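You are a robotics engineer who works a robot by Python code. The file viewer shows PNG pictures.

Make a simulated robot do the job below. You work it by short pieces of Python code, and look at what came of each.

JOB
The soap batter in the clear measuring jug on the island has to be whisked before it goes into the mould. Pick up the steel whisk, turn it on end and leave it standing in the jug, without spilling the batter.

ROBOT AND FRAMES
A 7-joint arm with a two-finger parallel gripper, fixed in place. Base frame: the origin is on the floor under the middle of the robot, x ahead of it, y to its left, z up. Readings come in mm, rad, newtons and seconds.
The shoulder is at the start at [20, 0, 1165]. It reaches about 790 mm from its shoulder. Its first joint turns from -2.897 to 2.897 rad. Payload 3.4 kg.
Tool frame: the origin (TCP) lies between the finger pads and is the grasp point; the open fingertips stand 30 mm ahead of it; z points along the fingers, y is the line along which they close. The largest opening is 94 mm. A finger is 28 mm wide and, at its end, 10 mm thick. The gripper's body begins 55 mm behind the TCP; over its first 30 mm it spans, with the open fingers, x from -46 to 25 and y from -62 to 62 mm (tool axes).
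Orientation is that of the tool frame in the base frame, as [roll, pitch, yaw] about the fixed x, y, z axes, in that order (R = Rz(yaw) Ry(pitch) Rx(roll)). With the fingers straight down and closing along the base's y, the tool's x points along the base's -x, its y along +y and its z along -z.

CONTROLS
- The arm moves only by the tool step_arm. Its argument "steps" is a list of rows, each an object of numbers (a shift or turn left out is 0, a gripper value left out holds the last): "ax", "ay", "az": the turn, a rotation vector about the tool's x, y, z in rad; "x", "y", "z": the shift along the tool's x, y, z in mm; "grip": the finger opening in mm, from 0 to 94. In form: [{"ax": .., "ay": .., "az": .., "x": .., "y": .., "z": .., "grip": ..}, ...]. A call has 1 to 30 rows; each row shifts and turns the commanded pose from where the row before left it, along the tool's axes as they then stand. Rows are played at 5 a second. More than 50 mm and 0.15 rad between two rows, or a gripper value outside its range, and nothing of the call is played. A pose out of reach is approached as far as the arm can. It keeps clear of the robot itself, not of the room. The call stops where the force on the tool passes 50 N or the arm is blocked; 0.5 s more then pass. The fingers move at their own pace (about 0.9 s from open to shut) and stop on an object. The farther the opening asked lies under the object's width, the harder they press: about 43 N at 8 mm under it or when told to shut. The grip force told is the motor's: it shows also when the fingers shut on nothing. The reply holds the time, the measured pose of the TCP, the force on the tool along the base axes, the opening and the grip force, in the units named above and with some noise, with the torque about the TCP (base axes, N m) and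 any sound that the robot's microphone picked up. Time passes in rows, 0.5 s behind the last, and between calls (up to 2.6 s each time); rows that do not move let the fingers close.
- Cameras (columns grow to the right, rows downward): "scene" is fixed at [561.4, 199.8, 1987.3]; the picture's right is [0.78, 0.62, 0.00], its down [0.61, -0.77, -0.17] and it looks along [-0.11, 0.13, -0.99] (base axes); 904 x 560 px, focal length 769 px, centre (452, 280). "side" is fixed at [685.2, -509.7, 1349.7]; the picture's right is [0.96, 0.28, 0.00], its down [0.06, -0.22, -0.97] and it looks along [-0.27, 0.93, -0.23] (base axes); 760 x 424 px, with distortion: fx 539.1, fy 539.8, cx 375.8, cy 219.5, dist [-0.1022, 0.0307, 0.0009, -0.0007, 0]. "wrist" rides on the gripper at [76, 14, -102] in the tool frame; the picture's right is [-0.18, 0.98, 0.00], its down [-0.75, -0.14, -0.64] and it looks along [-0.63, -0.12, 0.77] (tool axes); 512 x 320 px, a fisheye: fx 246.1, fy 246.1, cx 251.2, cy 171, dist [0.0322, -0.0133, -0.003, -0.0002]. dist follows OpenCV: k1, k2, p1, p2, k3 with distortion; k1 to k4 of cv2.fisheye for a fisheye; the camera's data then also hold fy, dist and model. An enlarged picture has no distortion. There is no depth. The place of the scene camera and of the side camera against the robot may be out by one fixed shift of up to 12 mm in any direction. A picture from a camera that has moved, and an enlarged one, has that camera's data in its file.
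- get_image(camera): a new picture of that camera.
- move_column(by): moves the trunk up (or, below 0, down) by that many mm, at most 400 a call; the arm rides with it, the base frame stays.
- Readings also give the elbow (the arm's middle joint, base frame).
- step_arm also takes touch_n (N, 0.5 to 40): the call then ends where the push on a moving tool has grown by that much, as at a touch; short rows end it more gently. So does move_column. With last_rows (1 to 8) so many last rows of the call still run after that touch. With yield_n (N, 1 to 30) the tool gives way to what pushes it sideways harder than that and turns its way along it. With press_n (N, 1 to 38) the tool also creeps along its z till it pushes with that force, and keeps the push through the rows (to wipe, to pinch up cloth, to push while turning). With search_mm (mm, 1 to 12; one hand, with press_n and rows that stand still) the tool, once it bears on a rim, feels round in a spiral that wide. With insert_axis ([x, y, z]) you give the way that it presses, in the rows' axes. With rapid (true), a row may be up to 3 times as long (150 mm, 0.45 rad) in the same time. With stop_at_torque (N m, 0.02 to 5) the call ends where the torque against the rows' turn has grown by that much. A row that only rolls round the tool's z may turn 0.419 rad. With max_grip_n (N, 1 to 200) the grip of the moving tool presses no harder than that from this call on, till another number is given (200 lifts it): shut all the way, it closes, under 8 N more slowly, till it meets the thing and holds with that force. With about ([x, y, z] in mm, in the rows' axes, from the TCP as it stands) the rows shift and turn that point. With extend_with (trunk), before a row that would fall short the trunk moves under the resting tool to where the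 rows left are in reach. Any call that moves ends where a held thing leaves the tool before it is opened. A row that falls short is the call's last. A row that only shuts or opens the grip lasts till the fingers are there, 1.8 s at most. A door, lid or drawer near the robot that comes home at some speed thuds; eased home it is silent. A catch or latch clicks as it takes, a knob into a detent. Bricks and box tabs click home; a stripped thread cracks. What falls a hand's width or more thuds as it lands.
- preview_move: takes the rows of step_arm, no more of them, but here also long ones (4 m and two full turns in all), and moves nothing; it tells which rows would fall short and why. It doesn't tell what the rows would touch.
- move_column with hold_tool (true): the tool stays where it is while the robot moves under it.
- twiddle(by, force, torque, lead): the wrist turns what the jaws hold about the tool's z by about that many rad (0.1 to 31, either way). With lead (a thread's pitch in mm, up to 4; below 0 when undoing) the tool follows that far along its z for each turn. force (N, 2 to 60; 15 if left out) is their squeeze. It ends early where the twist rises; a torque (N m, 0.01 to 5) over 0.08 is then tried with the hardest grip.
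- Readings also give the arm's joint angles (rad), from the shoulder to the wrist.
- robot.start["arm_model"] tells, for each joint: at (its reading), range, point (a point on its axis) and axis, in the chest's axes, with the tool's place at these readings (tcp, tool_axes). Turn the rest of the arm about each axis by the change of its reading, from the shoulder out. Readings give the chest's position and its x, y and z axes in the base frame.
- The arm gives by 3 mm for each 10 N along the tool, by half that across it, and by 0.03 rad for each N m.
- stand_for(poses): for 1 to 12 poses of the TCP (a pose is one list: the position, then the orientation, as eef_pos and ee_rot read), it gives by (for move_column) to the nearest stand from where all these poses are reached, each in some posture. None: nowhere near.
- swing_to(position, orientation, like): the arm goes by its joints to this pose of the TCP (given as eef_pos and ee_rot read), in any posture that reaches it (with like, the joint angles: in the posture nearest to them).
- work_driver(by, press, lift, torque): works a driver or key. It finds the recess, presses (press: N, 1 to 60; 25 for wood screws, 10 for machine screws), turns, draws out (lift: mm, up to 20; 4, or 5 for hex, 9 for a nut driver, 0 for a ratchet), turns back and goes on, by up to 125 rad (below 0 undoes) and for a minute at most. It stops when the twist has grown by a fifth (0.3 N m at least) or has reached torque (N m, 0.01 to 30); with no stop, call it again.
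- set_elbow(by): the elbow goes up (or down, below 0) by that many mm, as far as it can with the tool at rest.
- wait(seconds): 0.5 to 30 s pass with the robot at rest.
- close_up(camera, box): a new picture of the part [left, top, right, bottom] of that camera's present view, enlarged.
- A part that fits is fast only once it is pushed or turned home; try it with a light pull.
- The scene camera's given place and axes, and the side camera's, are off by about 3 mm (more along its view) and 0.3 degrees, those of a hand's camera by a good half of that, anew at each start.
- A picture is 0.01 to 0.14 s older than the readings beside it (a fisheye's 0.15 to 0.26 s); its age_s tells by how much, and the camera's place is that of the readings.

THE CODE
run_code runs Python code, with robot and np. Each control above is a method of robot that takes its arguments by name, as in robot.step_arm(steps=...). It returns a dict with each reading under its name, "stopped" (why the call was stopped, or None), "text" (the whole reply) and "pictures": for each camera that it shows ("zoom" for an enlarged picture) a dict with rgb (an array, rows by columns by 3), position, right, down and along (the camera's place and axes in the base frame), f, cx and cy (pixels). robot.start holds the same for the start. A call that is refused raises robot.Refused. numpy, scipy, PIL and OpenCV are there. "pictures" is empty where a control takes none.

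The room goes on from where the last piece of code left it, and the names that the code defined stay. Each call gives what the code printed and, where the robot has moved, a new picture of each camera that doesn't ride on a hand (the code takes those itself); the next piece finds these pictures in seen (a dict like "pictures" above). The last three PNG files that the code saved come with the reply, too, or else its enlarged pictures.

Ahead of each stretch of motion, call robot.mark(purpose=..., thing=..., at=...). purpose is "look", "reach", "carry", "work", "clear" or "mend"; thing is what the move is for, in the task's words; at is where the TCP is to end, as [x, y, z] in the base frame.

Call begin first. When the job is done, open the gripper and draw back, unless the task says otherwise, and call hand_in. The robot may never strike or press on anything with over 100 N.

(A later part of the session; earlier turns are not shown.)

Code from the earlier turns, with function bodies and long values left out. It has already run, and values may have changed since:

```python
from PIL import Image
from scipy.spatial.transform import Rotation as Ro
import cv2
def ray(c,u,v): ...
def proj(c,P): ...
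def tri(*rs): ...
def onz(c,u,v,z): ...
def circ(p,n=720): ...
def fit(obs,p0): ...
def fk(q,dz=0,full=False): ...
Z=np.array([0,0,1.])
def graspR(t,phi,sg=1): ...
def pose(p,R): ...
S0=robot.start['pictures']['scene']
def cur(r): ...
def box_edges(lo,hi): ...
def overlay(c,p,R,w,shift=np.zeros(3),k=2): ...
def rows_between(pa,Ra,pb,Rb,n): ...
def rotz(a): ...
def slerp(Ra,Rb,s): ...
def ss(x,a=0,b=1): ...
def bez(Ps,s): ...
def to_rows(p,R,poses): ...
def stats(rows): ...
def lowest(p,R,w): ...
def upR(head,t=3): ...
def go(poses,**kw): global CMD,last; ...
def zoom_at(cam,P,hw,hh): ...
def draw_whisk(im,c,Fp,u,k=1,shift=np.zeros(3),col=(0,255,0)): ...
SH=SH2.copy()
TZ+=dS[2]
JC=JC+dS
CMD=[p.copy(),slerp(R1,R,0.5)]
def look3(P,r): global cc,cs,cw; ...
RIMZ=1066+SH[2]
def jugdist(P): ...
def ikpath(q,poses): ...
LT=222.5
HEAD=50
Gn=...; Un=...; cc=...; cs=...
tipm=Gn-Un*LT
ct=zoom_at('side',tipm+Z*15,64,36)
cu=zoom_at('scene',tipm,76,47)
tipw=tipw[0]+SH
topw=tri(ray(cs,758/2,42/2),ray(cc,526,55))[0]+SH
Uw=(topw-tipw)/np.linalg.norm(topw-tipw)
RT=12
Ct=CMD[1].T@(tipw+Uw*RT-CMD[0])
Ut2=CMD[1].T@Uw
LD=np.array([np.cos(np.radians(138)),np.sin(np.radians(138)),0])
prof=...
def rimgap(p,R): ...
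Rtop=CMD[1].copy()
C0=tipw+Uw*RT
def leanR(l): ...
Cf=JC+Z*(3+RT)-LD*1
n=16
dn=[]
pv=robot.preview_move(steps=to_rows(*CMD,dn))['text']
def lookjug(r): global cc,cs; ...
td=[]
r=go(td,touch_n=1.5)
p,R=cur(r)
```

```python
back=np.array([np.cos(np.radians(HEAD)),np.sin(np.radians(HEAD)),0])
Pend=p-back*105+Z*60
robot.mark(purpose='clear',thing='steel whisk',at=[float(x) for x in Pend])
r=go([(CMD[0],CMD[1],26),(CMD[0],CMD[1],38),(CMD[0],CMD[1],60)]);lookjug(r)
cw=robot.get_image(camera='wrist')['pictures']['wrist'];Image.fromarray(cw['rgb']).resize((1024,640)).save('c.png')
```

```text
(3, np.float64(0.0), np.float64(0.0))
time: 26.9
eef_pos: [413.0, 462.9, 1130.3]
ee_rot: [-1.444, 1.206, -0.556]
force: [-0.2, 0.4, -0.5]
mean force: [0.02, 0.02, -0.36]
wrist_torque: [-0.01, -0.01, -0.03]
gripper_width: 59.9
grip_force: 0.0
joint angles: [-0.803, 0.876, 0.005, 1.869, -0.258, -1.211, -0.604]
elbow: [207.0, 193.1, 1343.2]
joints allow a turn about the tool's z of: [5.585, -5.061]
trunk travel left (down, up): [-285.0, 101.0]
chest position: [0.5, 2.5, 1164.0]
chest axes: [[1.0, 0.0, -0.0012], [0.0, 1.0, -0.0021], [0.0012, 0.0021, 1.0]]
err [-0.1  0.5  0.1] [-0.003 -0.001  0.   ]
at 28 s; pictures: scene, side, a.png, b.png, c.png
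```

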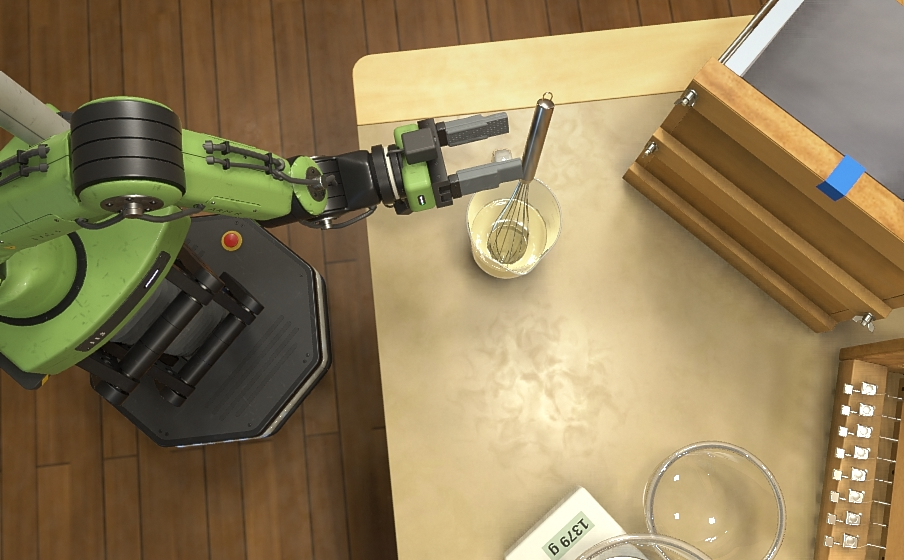

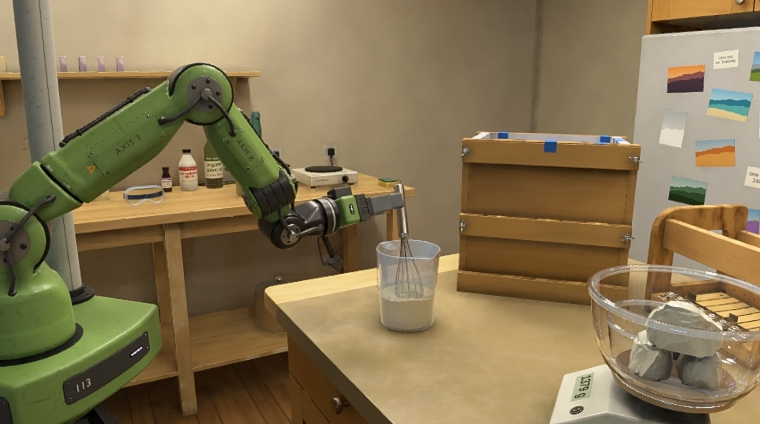

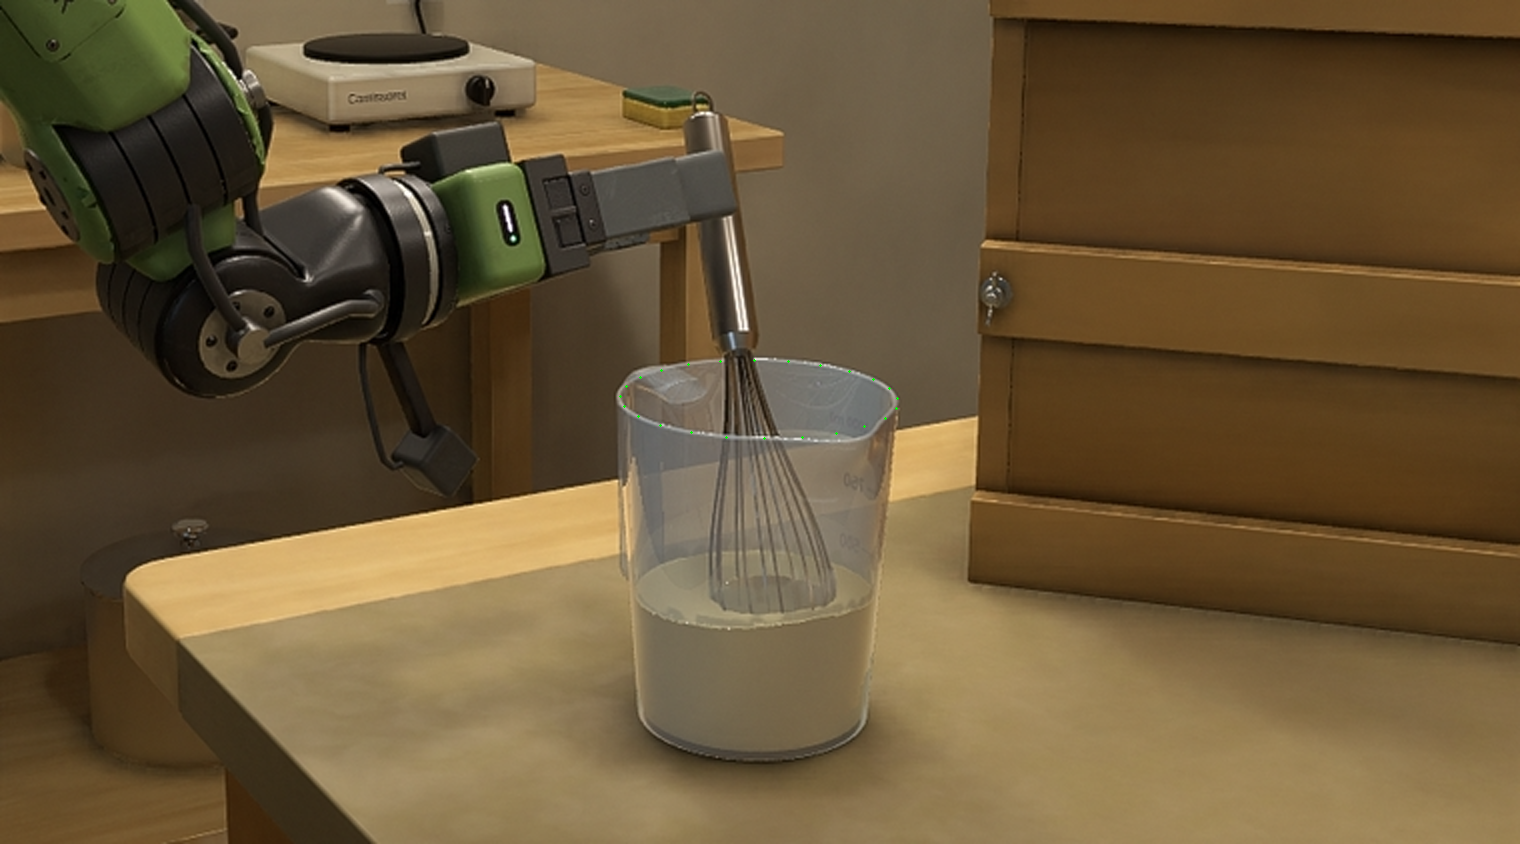

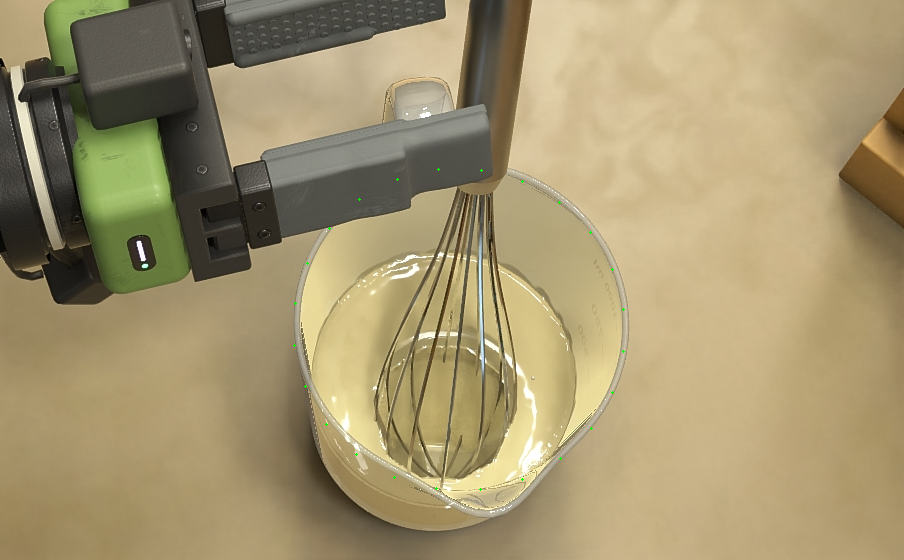

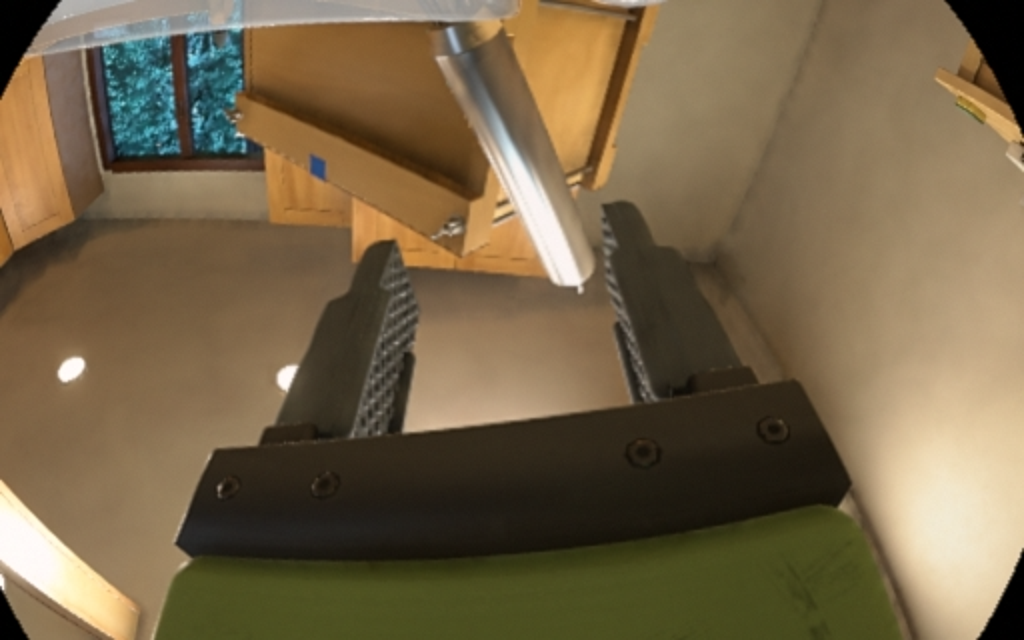

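```python
prev=(cs,cc)
pa=CMD[0].copy();n=8
out=[(bez([pa,pa-back*70+Z*10,Pend],ss(i/n)),CMD[1],94 if i>=3 else None) for i in range(1,n+1)]
pv=robot.preview_move(steps=to_rows(*CMD,out))['text'];print(pv)
if pv.startswith('every'):
    robot.mark(purpose='clear',thing='steel whisk',at=[float(x) for x in Pend])
    r=go(out)
    cs=zoom_at('side',JC+Z*135,170,95);cc=zoom_at('scene',JC+Z*150+LD*40,180,112)
    Image.fromarray(cs['rgb']).resize((1520,844),Image.BICUBIC).save('a.png');Image.fromarray(cc['rgb']).save('b.png')
```

```text
every row is in reach
(8, np.float64(22.6), np.float64(0.0))
time: 34.9
eef_pos: [345.1, 382.1, 1190.2]
ee_rot: [-1.445, 1.207, -0.563]
force: [0.6, 0.3, -0.1]
wrist_torque: [0.02, 0.0, 0.01]
gripper_width: 94.0
grip_force: 0.0
joint angles: [-1.574, 0.85, -0.799, 2.346, 0.641, -1.407, 0.84]
elbow: [42.9, 257.1, 1359.7]
joints allow a turn about the tool's z of: [2.443, -0.873]
trunk travel left (down, up): [-285.0, 101.0]
chest position: [1.2, 2.0, 1164.3]
chest axes: [[1.0, 0.0, -0.0007], [0.0, 1.0, -0.002], [0.0007, 0.002, 1.0]]
err [-0.507  0.135  0.   ] [0.003 0.002 0.001]
at 35 s; pictures: scene, side, a.png, b.png
```

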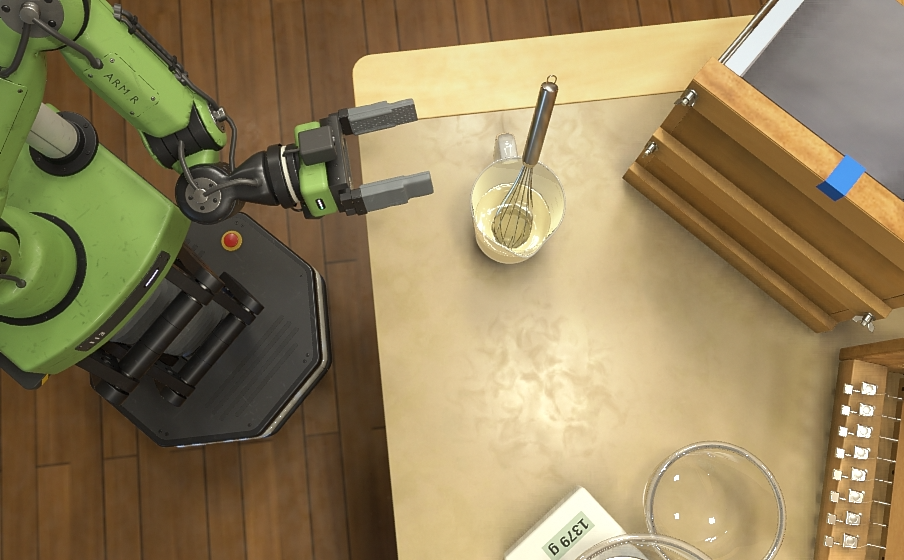

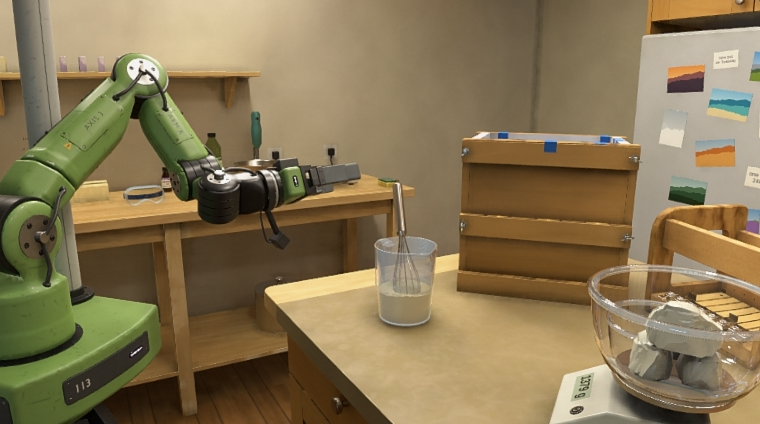

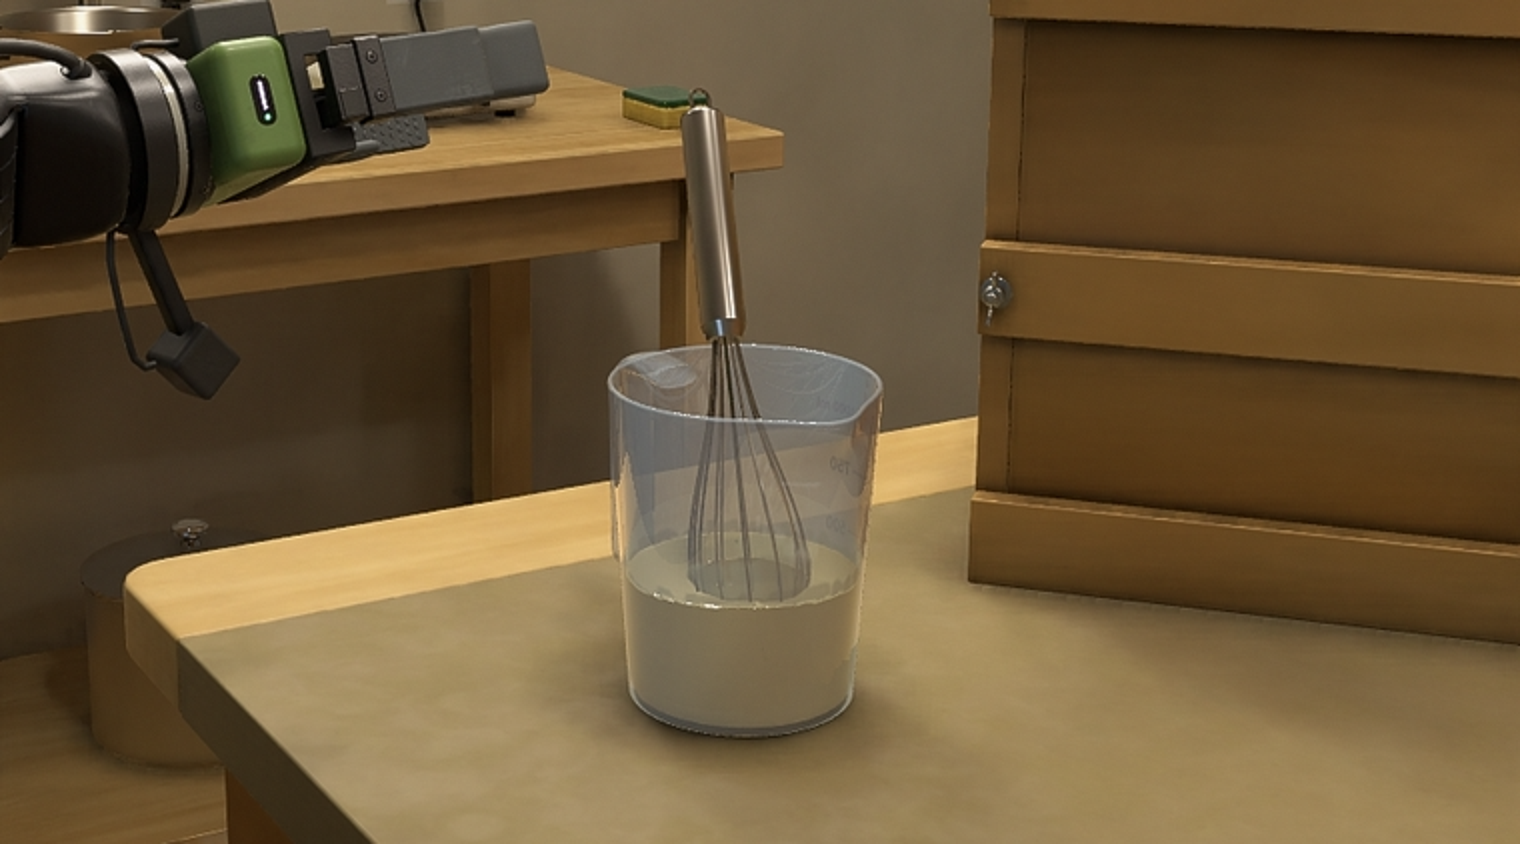

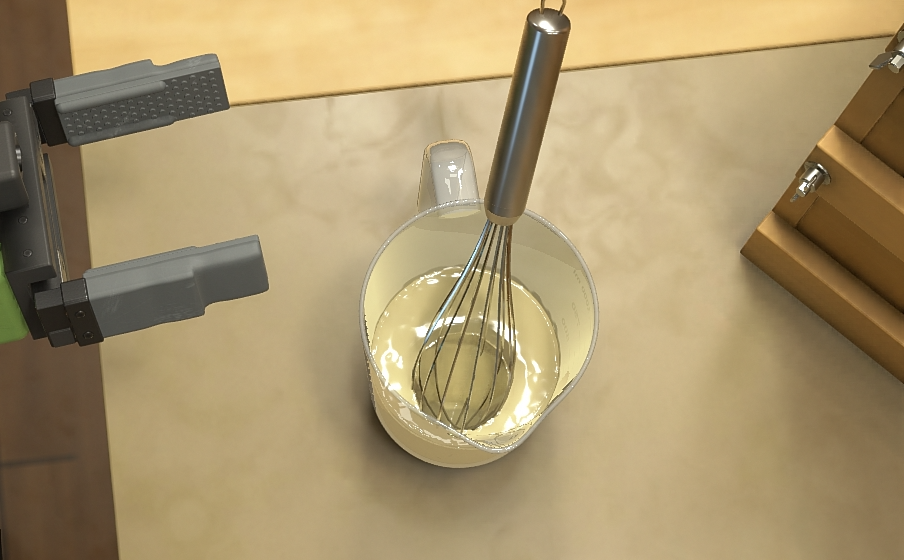

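```python
def snap():
    a=robot.close_up(camera='scene',box=[420,60,620,280])['pictures']['zoom']
    b=robot.close_up(camera='side',box=[330,170,480,340])['pictures']['zoom']
    return a,b
A=snap();w=robot.wait(seconds=0.5);print(w['time'],w['text'][-200:]);Bq=snap()
print('rim centre',onz(cc,479.5,319,1066)+SH-JC)
print('top',tri(ray(cs,702/2,110/2),ray(cc,549,22)),'front',tri(ray(cs,724/2,335/2),ray(cc,503,212)))
print('mm/px',920/A[0]['f'])
Image.fromarray(np.hstack([A[0]['rgb'][:,250:650],Bq[0]['rgb'][:,250:650],np.clip(np.abs(A[0]['rgb'].astype(int)-Bq[0]['rgb'])*4,0,255).astype(np.uint8)[:,250:650]])).save('a.png')
Image.fromarray(np.hstack([A[1]['rgb'][:,230:530],Bq[1]['rgb'][:,230:530],np.clip(np.abs(A[1]['rgb'].astype(int)-Bq[1]['rgb'])*4,0,255).astype(np.uint8)[:,230:530]])).save('b.png')
```

```text
39.2  -1.407, 0.84]
elbow: [42.9, 257.1, 1359.7]
trunk travel left (down, up): [-285.0, 101.0]
chest position: [1.2, 2.0, 1164.3]
chest axes: [[1.0, 0.0, -0.0007], [0.0, 1.0, -0.002], [0.0007, 0.002, 1.0]]
rim centre [ -8.361  21.007 145.   ]
top (array([ 417.134,  552.061, 1166.875]), [0.7, 0.7]) front (array([ 442.655,  498.531, 1072.867]), [0.1, 0.1])
mm/px 0.46981922173424573
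at 40 s; pictures: scene, side, a.png, b.png
```

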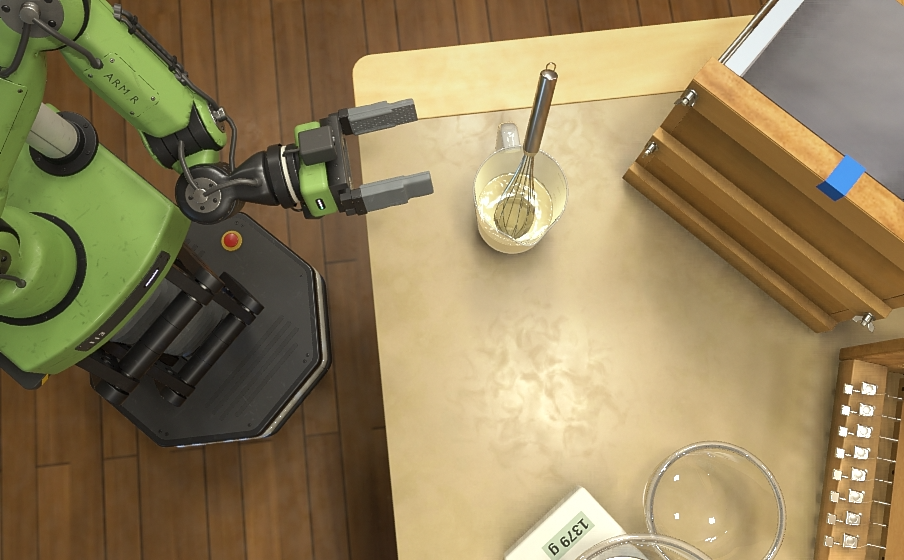

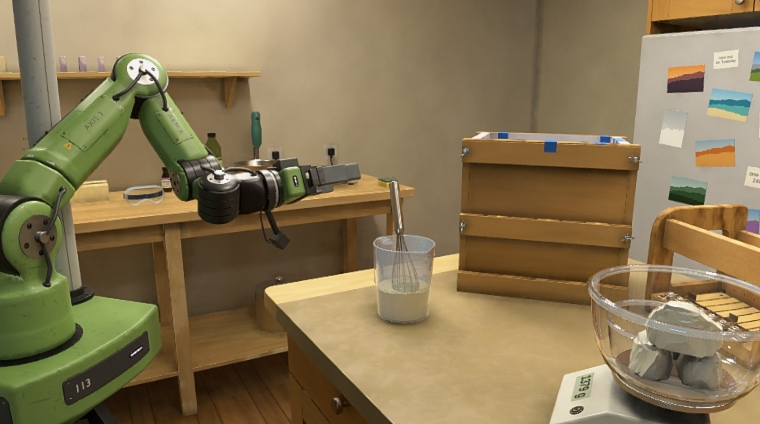

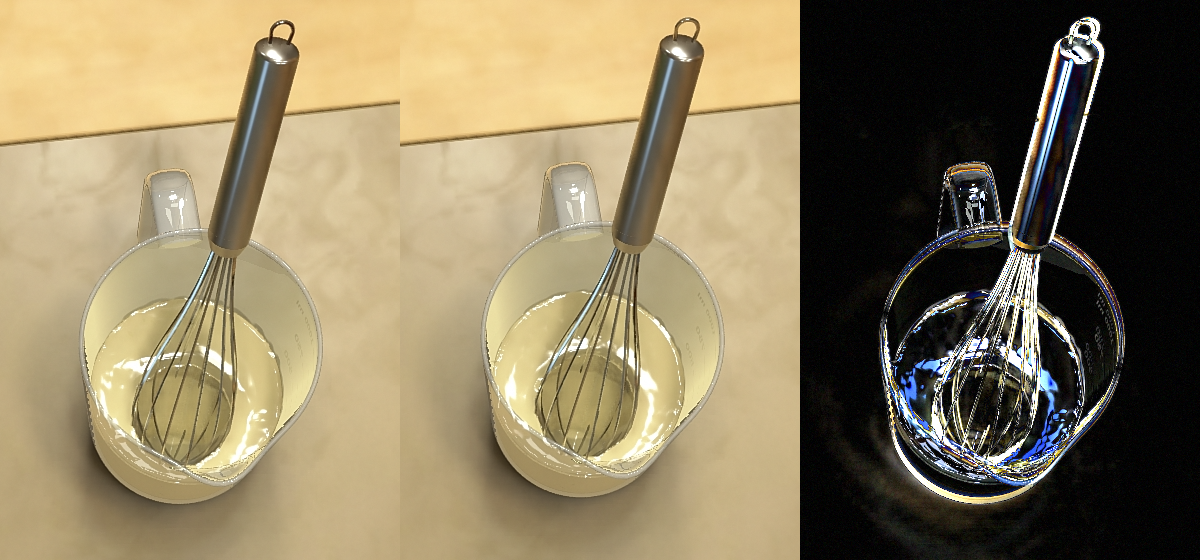

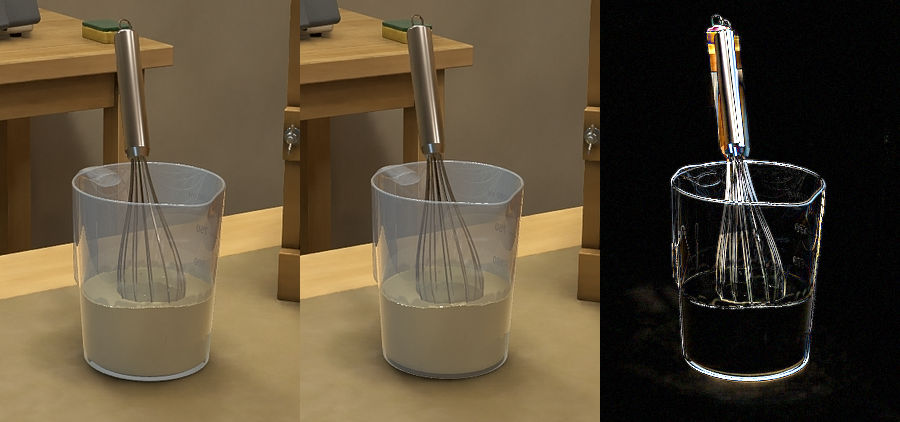

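```python
ref=np.ascontiguousarray(seen['scene']['rgb']).copy()
q0=proj(S0,np.array([JC[0],JC[1],RIMZ])-SH)[0]
Jref=onz(S0,q0[0]+7.5,q0[1]-28.5,RIMZ-SH[2])+SH;Jref[2]=TZ
tpl=ref[192:260,470:572]
def jugnow():
    im=np.ascontiguousarray(robot.get_image(camera='scene')['pictures']['scene']['rgb'])
    m=cv2.matchTemplate(im[130:300,440:610],tpl,cv2.TM_CCOEFF_NORMED);_,sc,_,loc=cv2.minMaxLoc(m)
    du,dv=loc[0]+440-470,loc[1]+130-192
    return Jref+onz(S0,521+du,226+dv,1000)-onz(S0,521,226,1000),sc
def azv(a): return np.array([np.cos(np.radians(a)),np.sin(np.radians(a)),0])
vel=azv(116)*2.8
def regrip_pose(J):
    u=Z*np.cos(np.radians(31.5))+azv(117)*np.sin(np.radians(31.5))
    z=azv(36)-u*(azv(36)@u);z/=np.linalg.norm(z);x=-u
    G=np.array([J[0],J[1],1120.5])+azv(117)*85
    return G-z*12,np.stack([x,np.cross(z,x),z],1)
J1,sc=jugnow();print('ref',Jref-JC,'now',J1-JC,sc)
if sc<0.55: J1=Jref+vel*2.8
Pq,Rq=regrip_pose(J1+vel*5)
pa,Ra=CMD[0].copy(),CMD[1].copy();n=10
ap=[(bez([pa,Pq-Rq[:,2]*110,Pq-Rq[:,2]*60,Pq],ss(i/n)),slerp(Ra,Rq,ss(i/n,0,0.75))) for i in range(1,n+1)]
pv=robot.preview_move(steps=to_rows(*CMD,ap))['text'];print(pv)
robot.mark(purpose='mend',thing='steel whisk',at=[float(x) for x in Pq])
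if pv.startswith('every'):
    r=go(ap)
    if not r['stopped']:
        J2,sc=jugnow();ex=Jref+vel*(r['time']-39.8);print('now',J2-JC,sc,'extrap',ex-JC)
        if sc<0.55: J2=ex
        Pq2,_=regrip_pose(J2+vel*1.1)
        pa=CMD[0].copy()
        r=go([(pa+(Pq2-pa)*0.5,Rq,8),(Pq2,Rq,8),(Pq2,Rq,7)])
def pair(dt=0.5):
    global A,Bq
    A=snap();w=robot.wait(seconds=dt);Bq=snap();print(w['time'],w.get('mean force'),w['wrist_torque'],w['gripper_width'],w['grip_force'])
    for k,f,sl in ((0,'a.png',slice(250,650)),(1,'b.png',slice(230,530))):
        Image.fromarray(np.hstack([A[k]['rgb'][:,sl],Bq[k]['rgb'][:,sl],np.clip(np.abs(A[k]['rgb'].astype(int)-Bq[k]['rgb'])*4,0,255).astype(np.uint8)[:,sl]])).save(f)
    return w
w=pair()
cw=robot.get_image(camera='wrist')['pictures']['wrist'];Image.fromarray(cw['rgb']).resize((1024,640)).save('c.png')
```

```text
ref [-14.986  34.491   0.   ] now [-18.931  41.758   0.   ] 0.8846901655197144
would fall short: row 2, 3, 4, 5, 6, 7 (row 2: the arm can't take that pose from this posture; short by 25.0 mm and 0.052 rad; another posture of the arm reaches the last pose; with extend_with the robot looks for a place from which the rows are in reach)
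43.9 [0.0, 0.09, -0.03] [0.01, 0.02, 0.0] 94.0 0.0
at 45 s; pictures: scene, side, a.png, b.png, c.png
```

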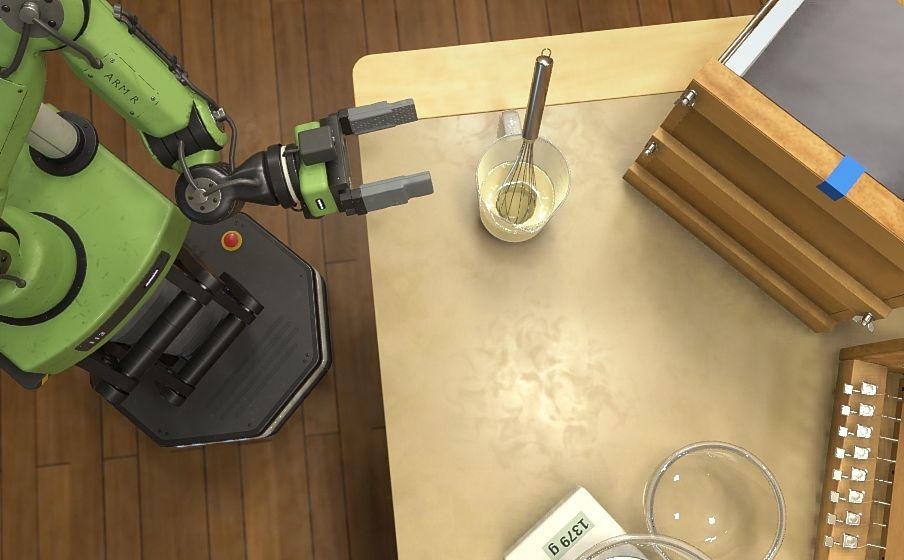

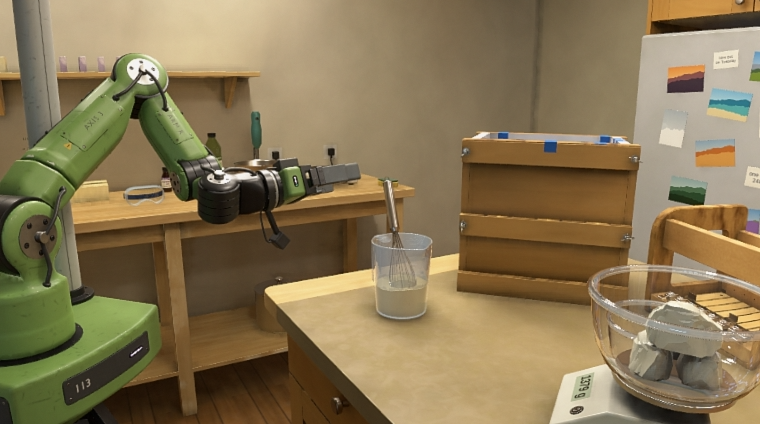

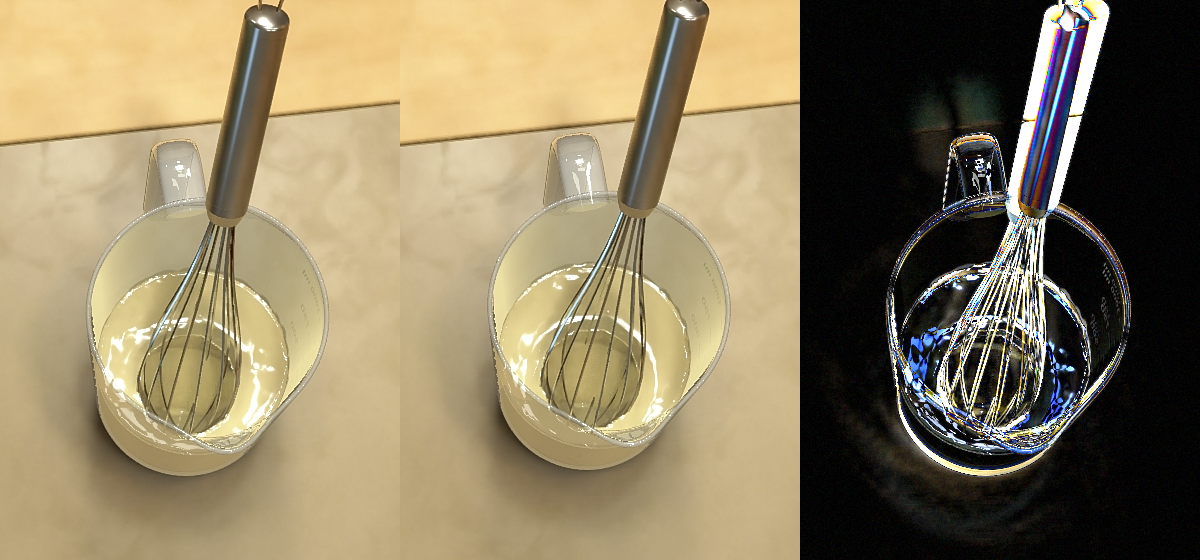

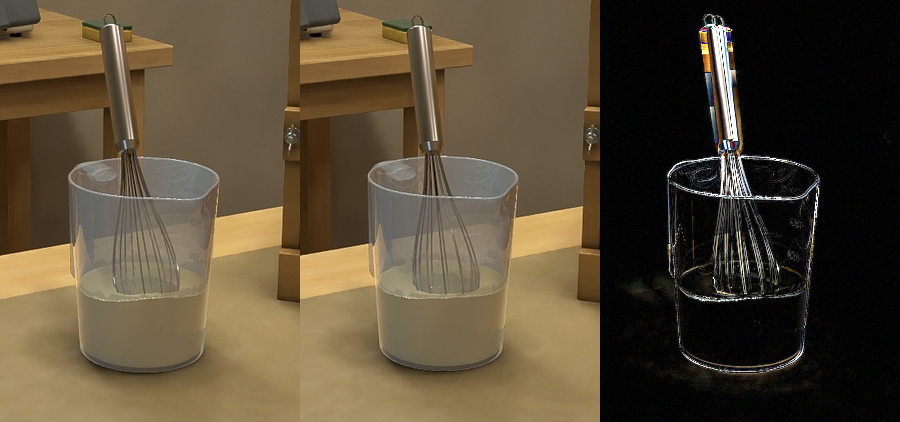

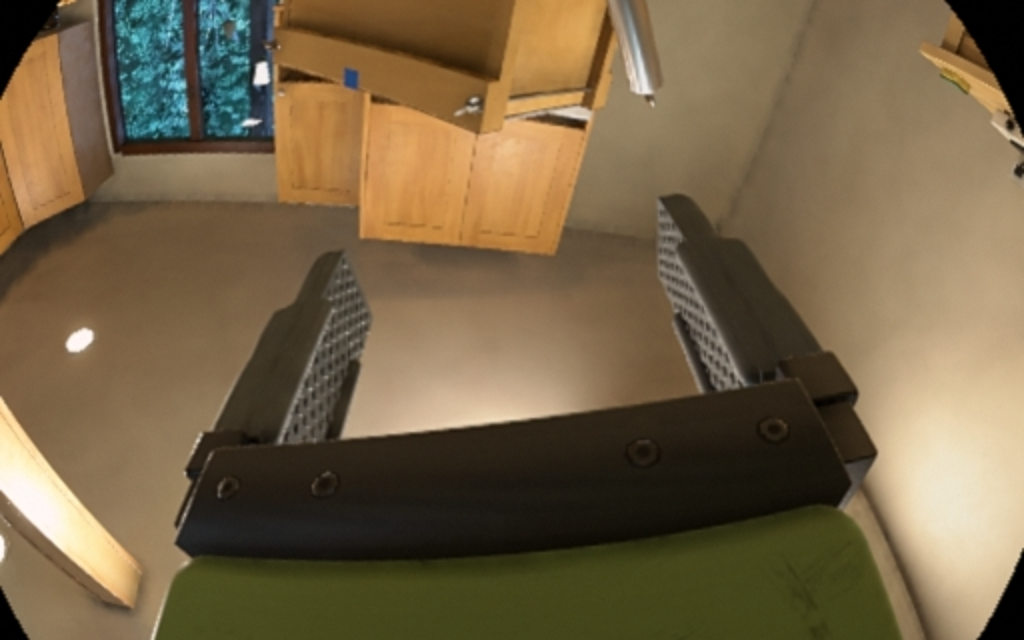

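```python
import itertools
def regrip_pose(J,head=50,az=120):
    u=Z*np.cos(np.radians(31.5))+azv(az)*np.sin(np.radians(31.5))
    z=azv(head)-u*(azv(head)@u);z/=np.linalg.norm(z);x=-u
    G=np.array([J[0],J[1],1120.5])+azv(az)*85
    return G-z*11,np.stack([x,np.cross(z,x),z],1)
FP=np.array([(x,sg*y,z) for x in (-14,0,14) for sg in (1,-1) for y in (47,60) for z in (-50,-25,0,15,30)],float)
def handle_clear(poses,Pq,Rq):
    G=Pq+Rq[:,2]*11;u=-Rq[:,0];m=1e9
    for ps in poses:
        Q=ps[0]+FP@ps[1].T-G;a=np.clip(Q@u,-70,62);m=min(m,np.linalg.norm(Q-np.outer(a,u),axis=1).min()-11)
    return m
J1,sc=jugnow();print('now',J1-JC,sc)
if sc<0.55: J1=Jref+vel*7.8
chosen=None
for head,(f,l,dz),(ra,rb) in [(50,(60,0,-35),(0.3,0.95)),(50,(90,-10,-40),(0.45,1.0)),(65,(60,0,-30),(0.0,0.9)),(65,(90,0,0),(0.3,1.0)),(50,(110,-20,0),(0.5,1.0)),(78,(60,0,-20),(0.0,0.8))]:
    Pq,Rq=regrip_pose(J1+vel*4,head)
    pa,Ra=CMD[0].copy(),CMD[1].copy();n=11
    ap=[(bez([pa,pa+azv(50)*f+azv(140)*l+Z*dz,Pq-Rq[:,2]*65,Pq],ss(i/n)),slerp(Ra,Rq,ss(i/n,ra,rb))) for i in range(1,n+1)]
    cl=handle_clear(ap,Pq,Rq);st=stats(to_rows(*CMD,ap))
    if cl<18 or st[2]>0.148: print('skip',head,cl,st);continue
    pv=robot.preview_move(steps=to_rows(*CMD,ap))['text'];print(head,f,cl,pv)
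    if pv.startswith('every'): chosen=head;break
if chosen is None:
    head=45;Pq,Rq=regrip_pose(J1+vel*6,head);Pp=Pq-Rq[:,2]*100+Z*20
    ql=ikpath([-0.95,0.876,0.005,1.869,-0.258,-1.0,-0.604],[(Pp,Rq)]*3)[-1];qa=np.array(w['joint angles'])
    sim=[fk(qa+(ql-qa)*s) for s in np.linspace(0,1,20)];cl=handle_clear(sim,Pq,Rq);print('swing',ql,cl,min(s[0][2] for s in sim))
    if cl>30:
        robot.mark(purpose='mend',thing='steel whisk',at=[float(x) for x in Pq])
        ps=pose(Pp,Rq);r=robot.swing_to(position=ps[:3],orientation=ps[3:],like=[float(x) for x in ql]);print(r['text']);CMD=list(cur(r))
        J1,sc=jugnow();Pq,Rq=regrip_pose(J1+vel*2,head);pa=CMD[0].copy()
        ap=[(pa+(Pq-pa)*ss(i/6),Rq) for i in range(1,7)];chosen=head
if chosen is not None:
    robot.mark(purpose='mend',thing='steel whisk',at=[float(x) for x in Pq])
    r=go(ap)
    if not r['stopped']:
        J2,sc=jugnow();ex=Jref+vel*(r['time']-39.8);print('now',J2-JC,sc,'extrap',ex-JC)
        if sc<0.55: J2=ex
        Pq2,_=regrip_pose(J2+vel*1.1,chosen)
        pa=CMD[0].copy()
        r=go([(pa+(Pq2-pa)*0.5,Rq,8),(Pq2,Rq,8),(Pq2,Rq,8),(Pq2,Rq,8)])
        w=pair()
        cw=robot.get_image(camera='wrist')['pictures']['wrist'];Image.fromarray(cw['rgb']).resize((1024,640)).save('c.png')
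```

```text
now [-25.818  57.178   0.   ] 0.8394156694412231
50 60 31.378826872884304 every row is in reach
(11, np.float64(29.1), np.float64(0.058))
time: 51.3
eef_pos: [399.1, 561.8, 1123.7]
ee_rot: [-1.863, 1.024, -1.034]
force: [0.2, -0.5, -0.4]
wrist_torque: [0.0, -0.02, -0.04]
gripper_width: 94.0
grip_force: 0.0
joint angles: [-1.588, 1.216, -0.99, 1.468, 0.087, -0.534, 0.454]
elbow: [43.1, 307.8, 1260.7]
joints allow a turn about the tool's z of: [6.109, -0.698]
trunk travel left (down, up): [-285.0, 101.0]
chest position: [0.7, 3.2, 1164.2]
chest axes: [[1.0, 0.0, -0.0008], [0.0, 1.0, -0.0025], [0.0008, 0.0025, 1.0]]
err [-1.415 -0.748  1.496] [-0.003 -0.007  0.001]
now [-30.631  65.592   0.   ] 0.8653678297996521 extrap [-29.101  63.432   0.   ]
(4, np.float64(0.8), np.float64(0.0))
time: 53.4
eef_pos: [399.2, 564.1, 1121.3]
ee_rot: [-1.87, 1.021, -1.041]
force: [-0.3, 0.3, 0.0]
mean force: [0.16, -0.34, -0.21]
wrist_torque: [0.0, 0.03, -0.01]
gripper_width: 19.9
grip_force: 42.8
joint angles: [-1.599, 1.232, -1.018, 1.463, 0.072, -0.524, 0.475]
elbow: [39.7, 309.8, 1255.5]
joints allow a turn about the tool's z of: [6.109, -0.698]
trunk travel left (down, up): [-285.0, 101.0]
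chest position: [0.6, 3.3, 1164.6]
chest axes: [[1.0, 0.0, -0.0007], [0.0, 1.0, -0.0027], [0.0007, 0.0027, 1.0]]
err [-0.061  0.436 -0.904] [-0.004 -0.003 -0.001]
54.5 [-0.16, -0.23, -0.06] [-0.06, -0.02, -0.02] 19.9 42.9
at 55 s; pictures: scene, side, a.png, b.png, c.png
```

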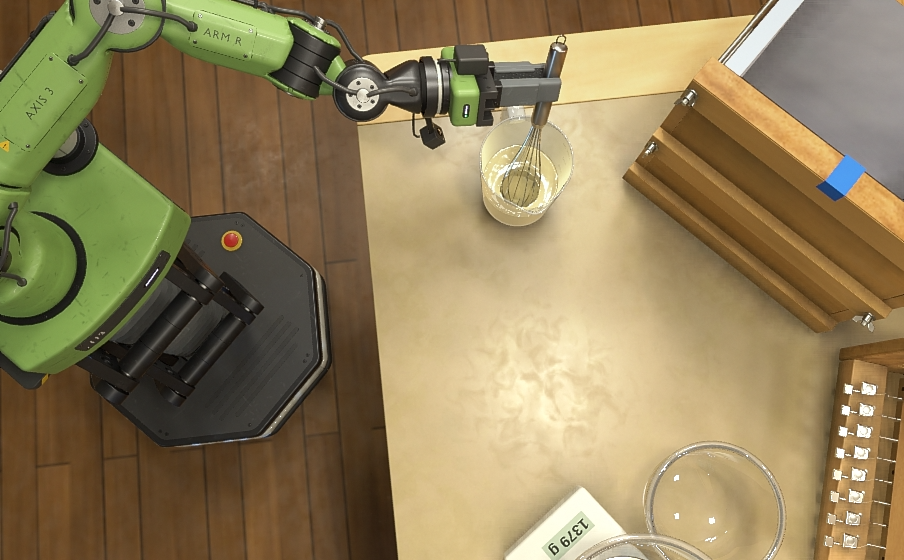

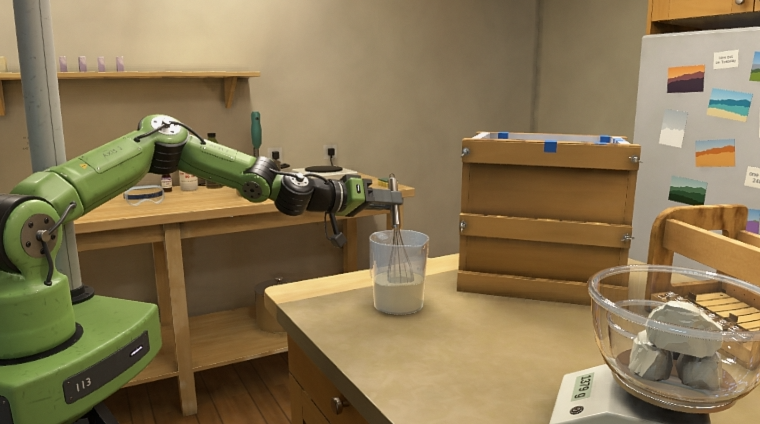

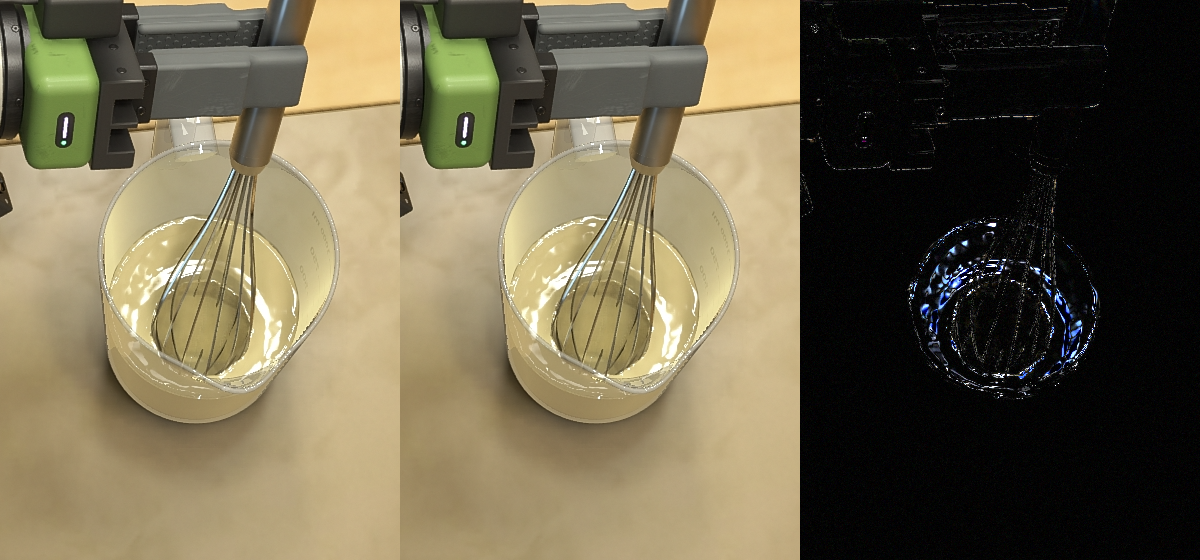

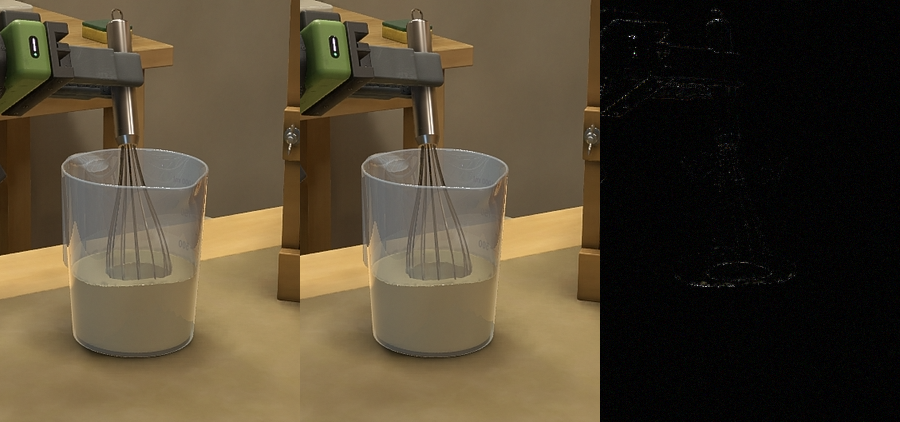

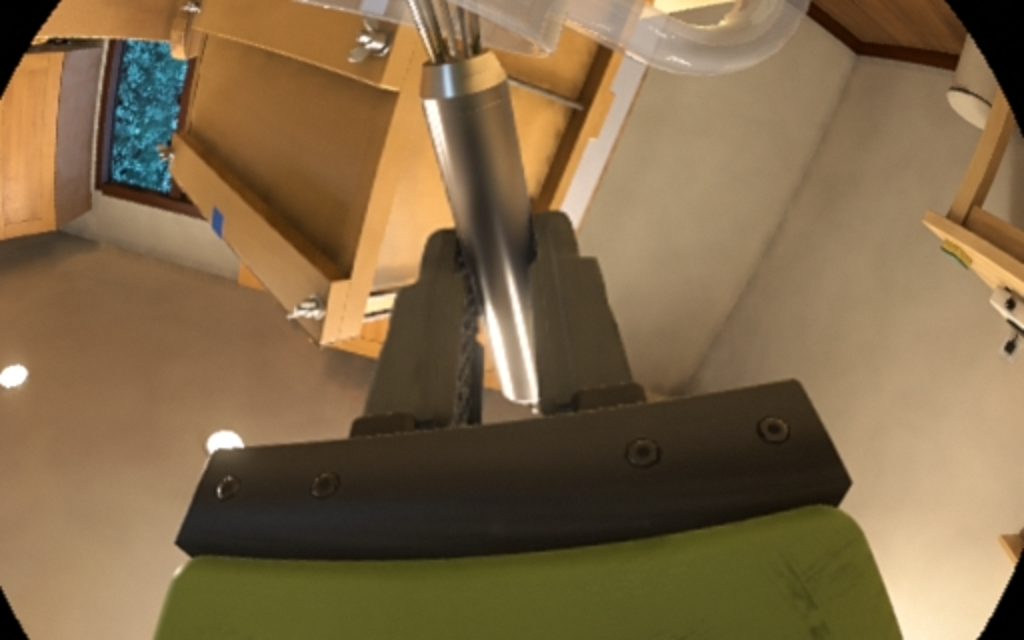

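```python
p,R=cur(w)
J3,sc=jugnow();print(J3-JC,sc)
ca=zoom_at('scene',J3+Z*170+azv(120)*35,160,100)
cb=zoom_at('side',J3+Z*135,135,75)
cz=robot.close_up(camera='wrist',box=[170,0,330,110])['pictures']['zoom']
Image.fromarray(ca['rgb'][:,230:680]).resize((900,1120),Image.BICUBIC).save('a.png')
Image.fromarray(cb['rgb'][:,230:530]).resize((900,1266),Image.BICUBIC).save('b.png')
Image.fromarray(cz['rgb']).resize((2*cz['rgb'].shape[1],2*cz['rgb'].shape[0]),Image.BICUBIC).save('c.png')
```

```text
[-33.981  69.939   0.   ] 0.7701530456542969
at 55 s; pictures: a.png, b.png, c.png
```

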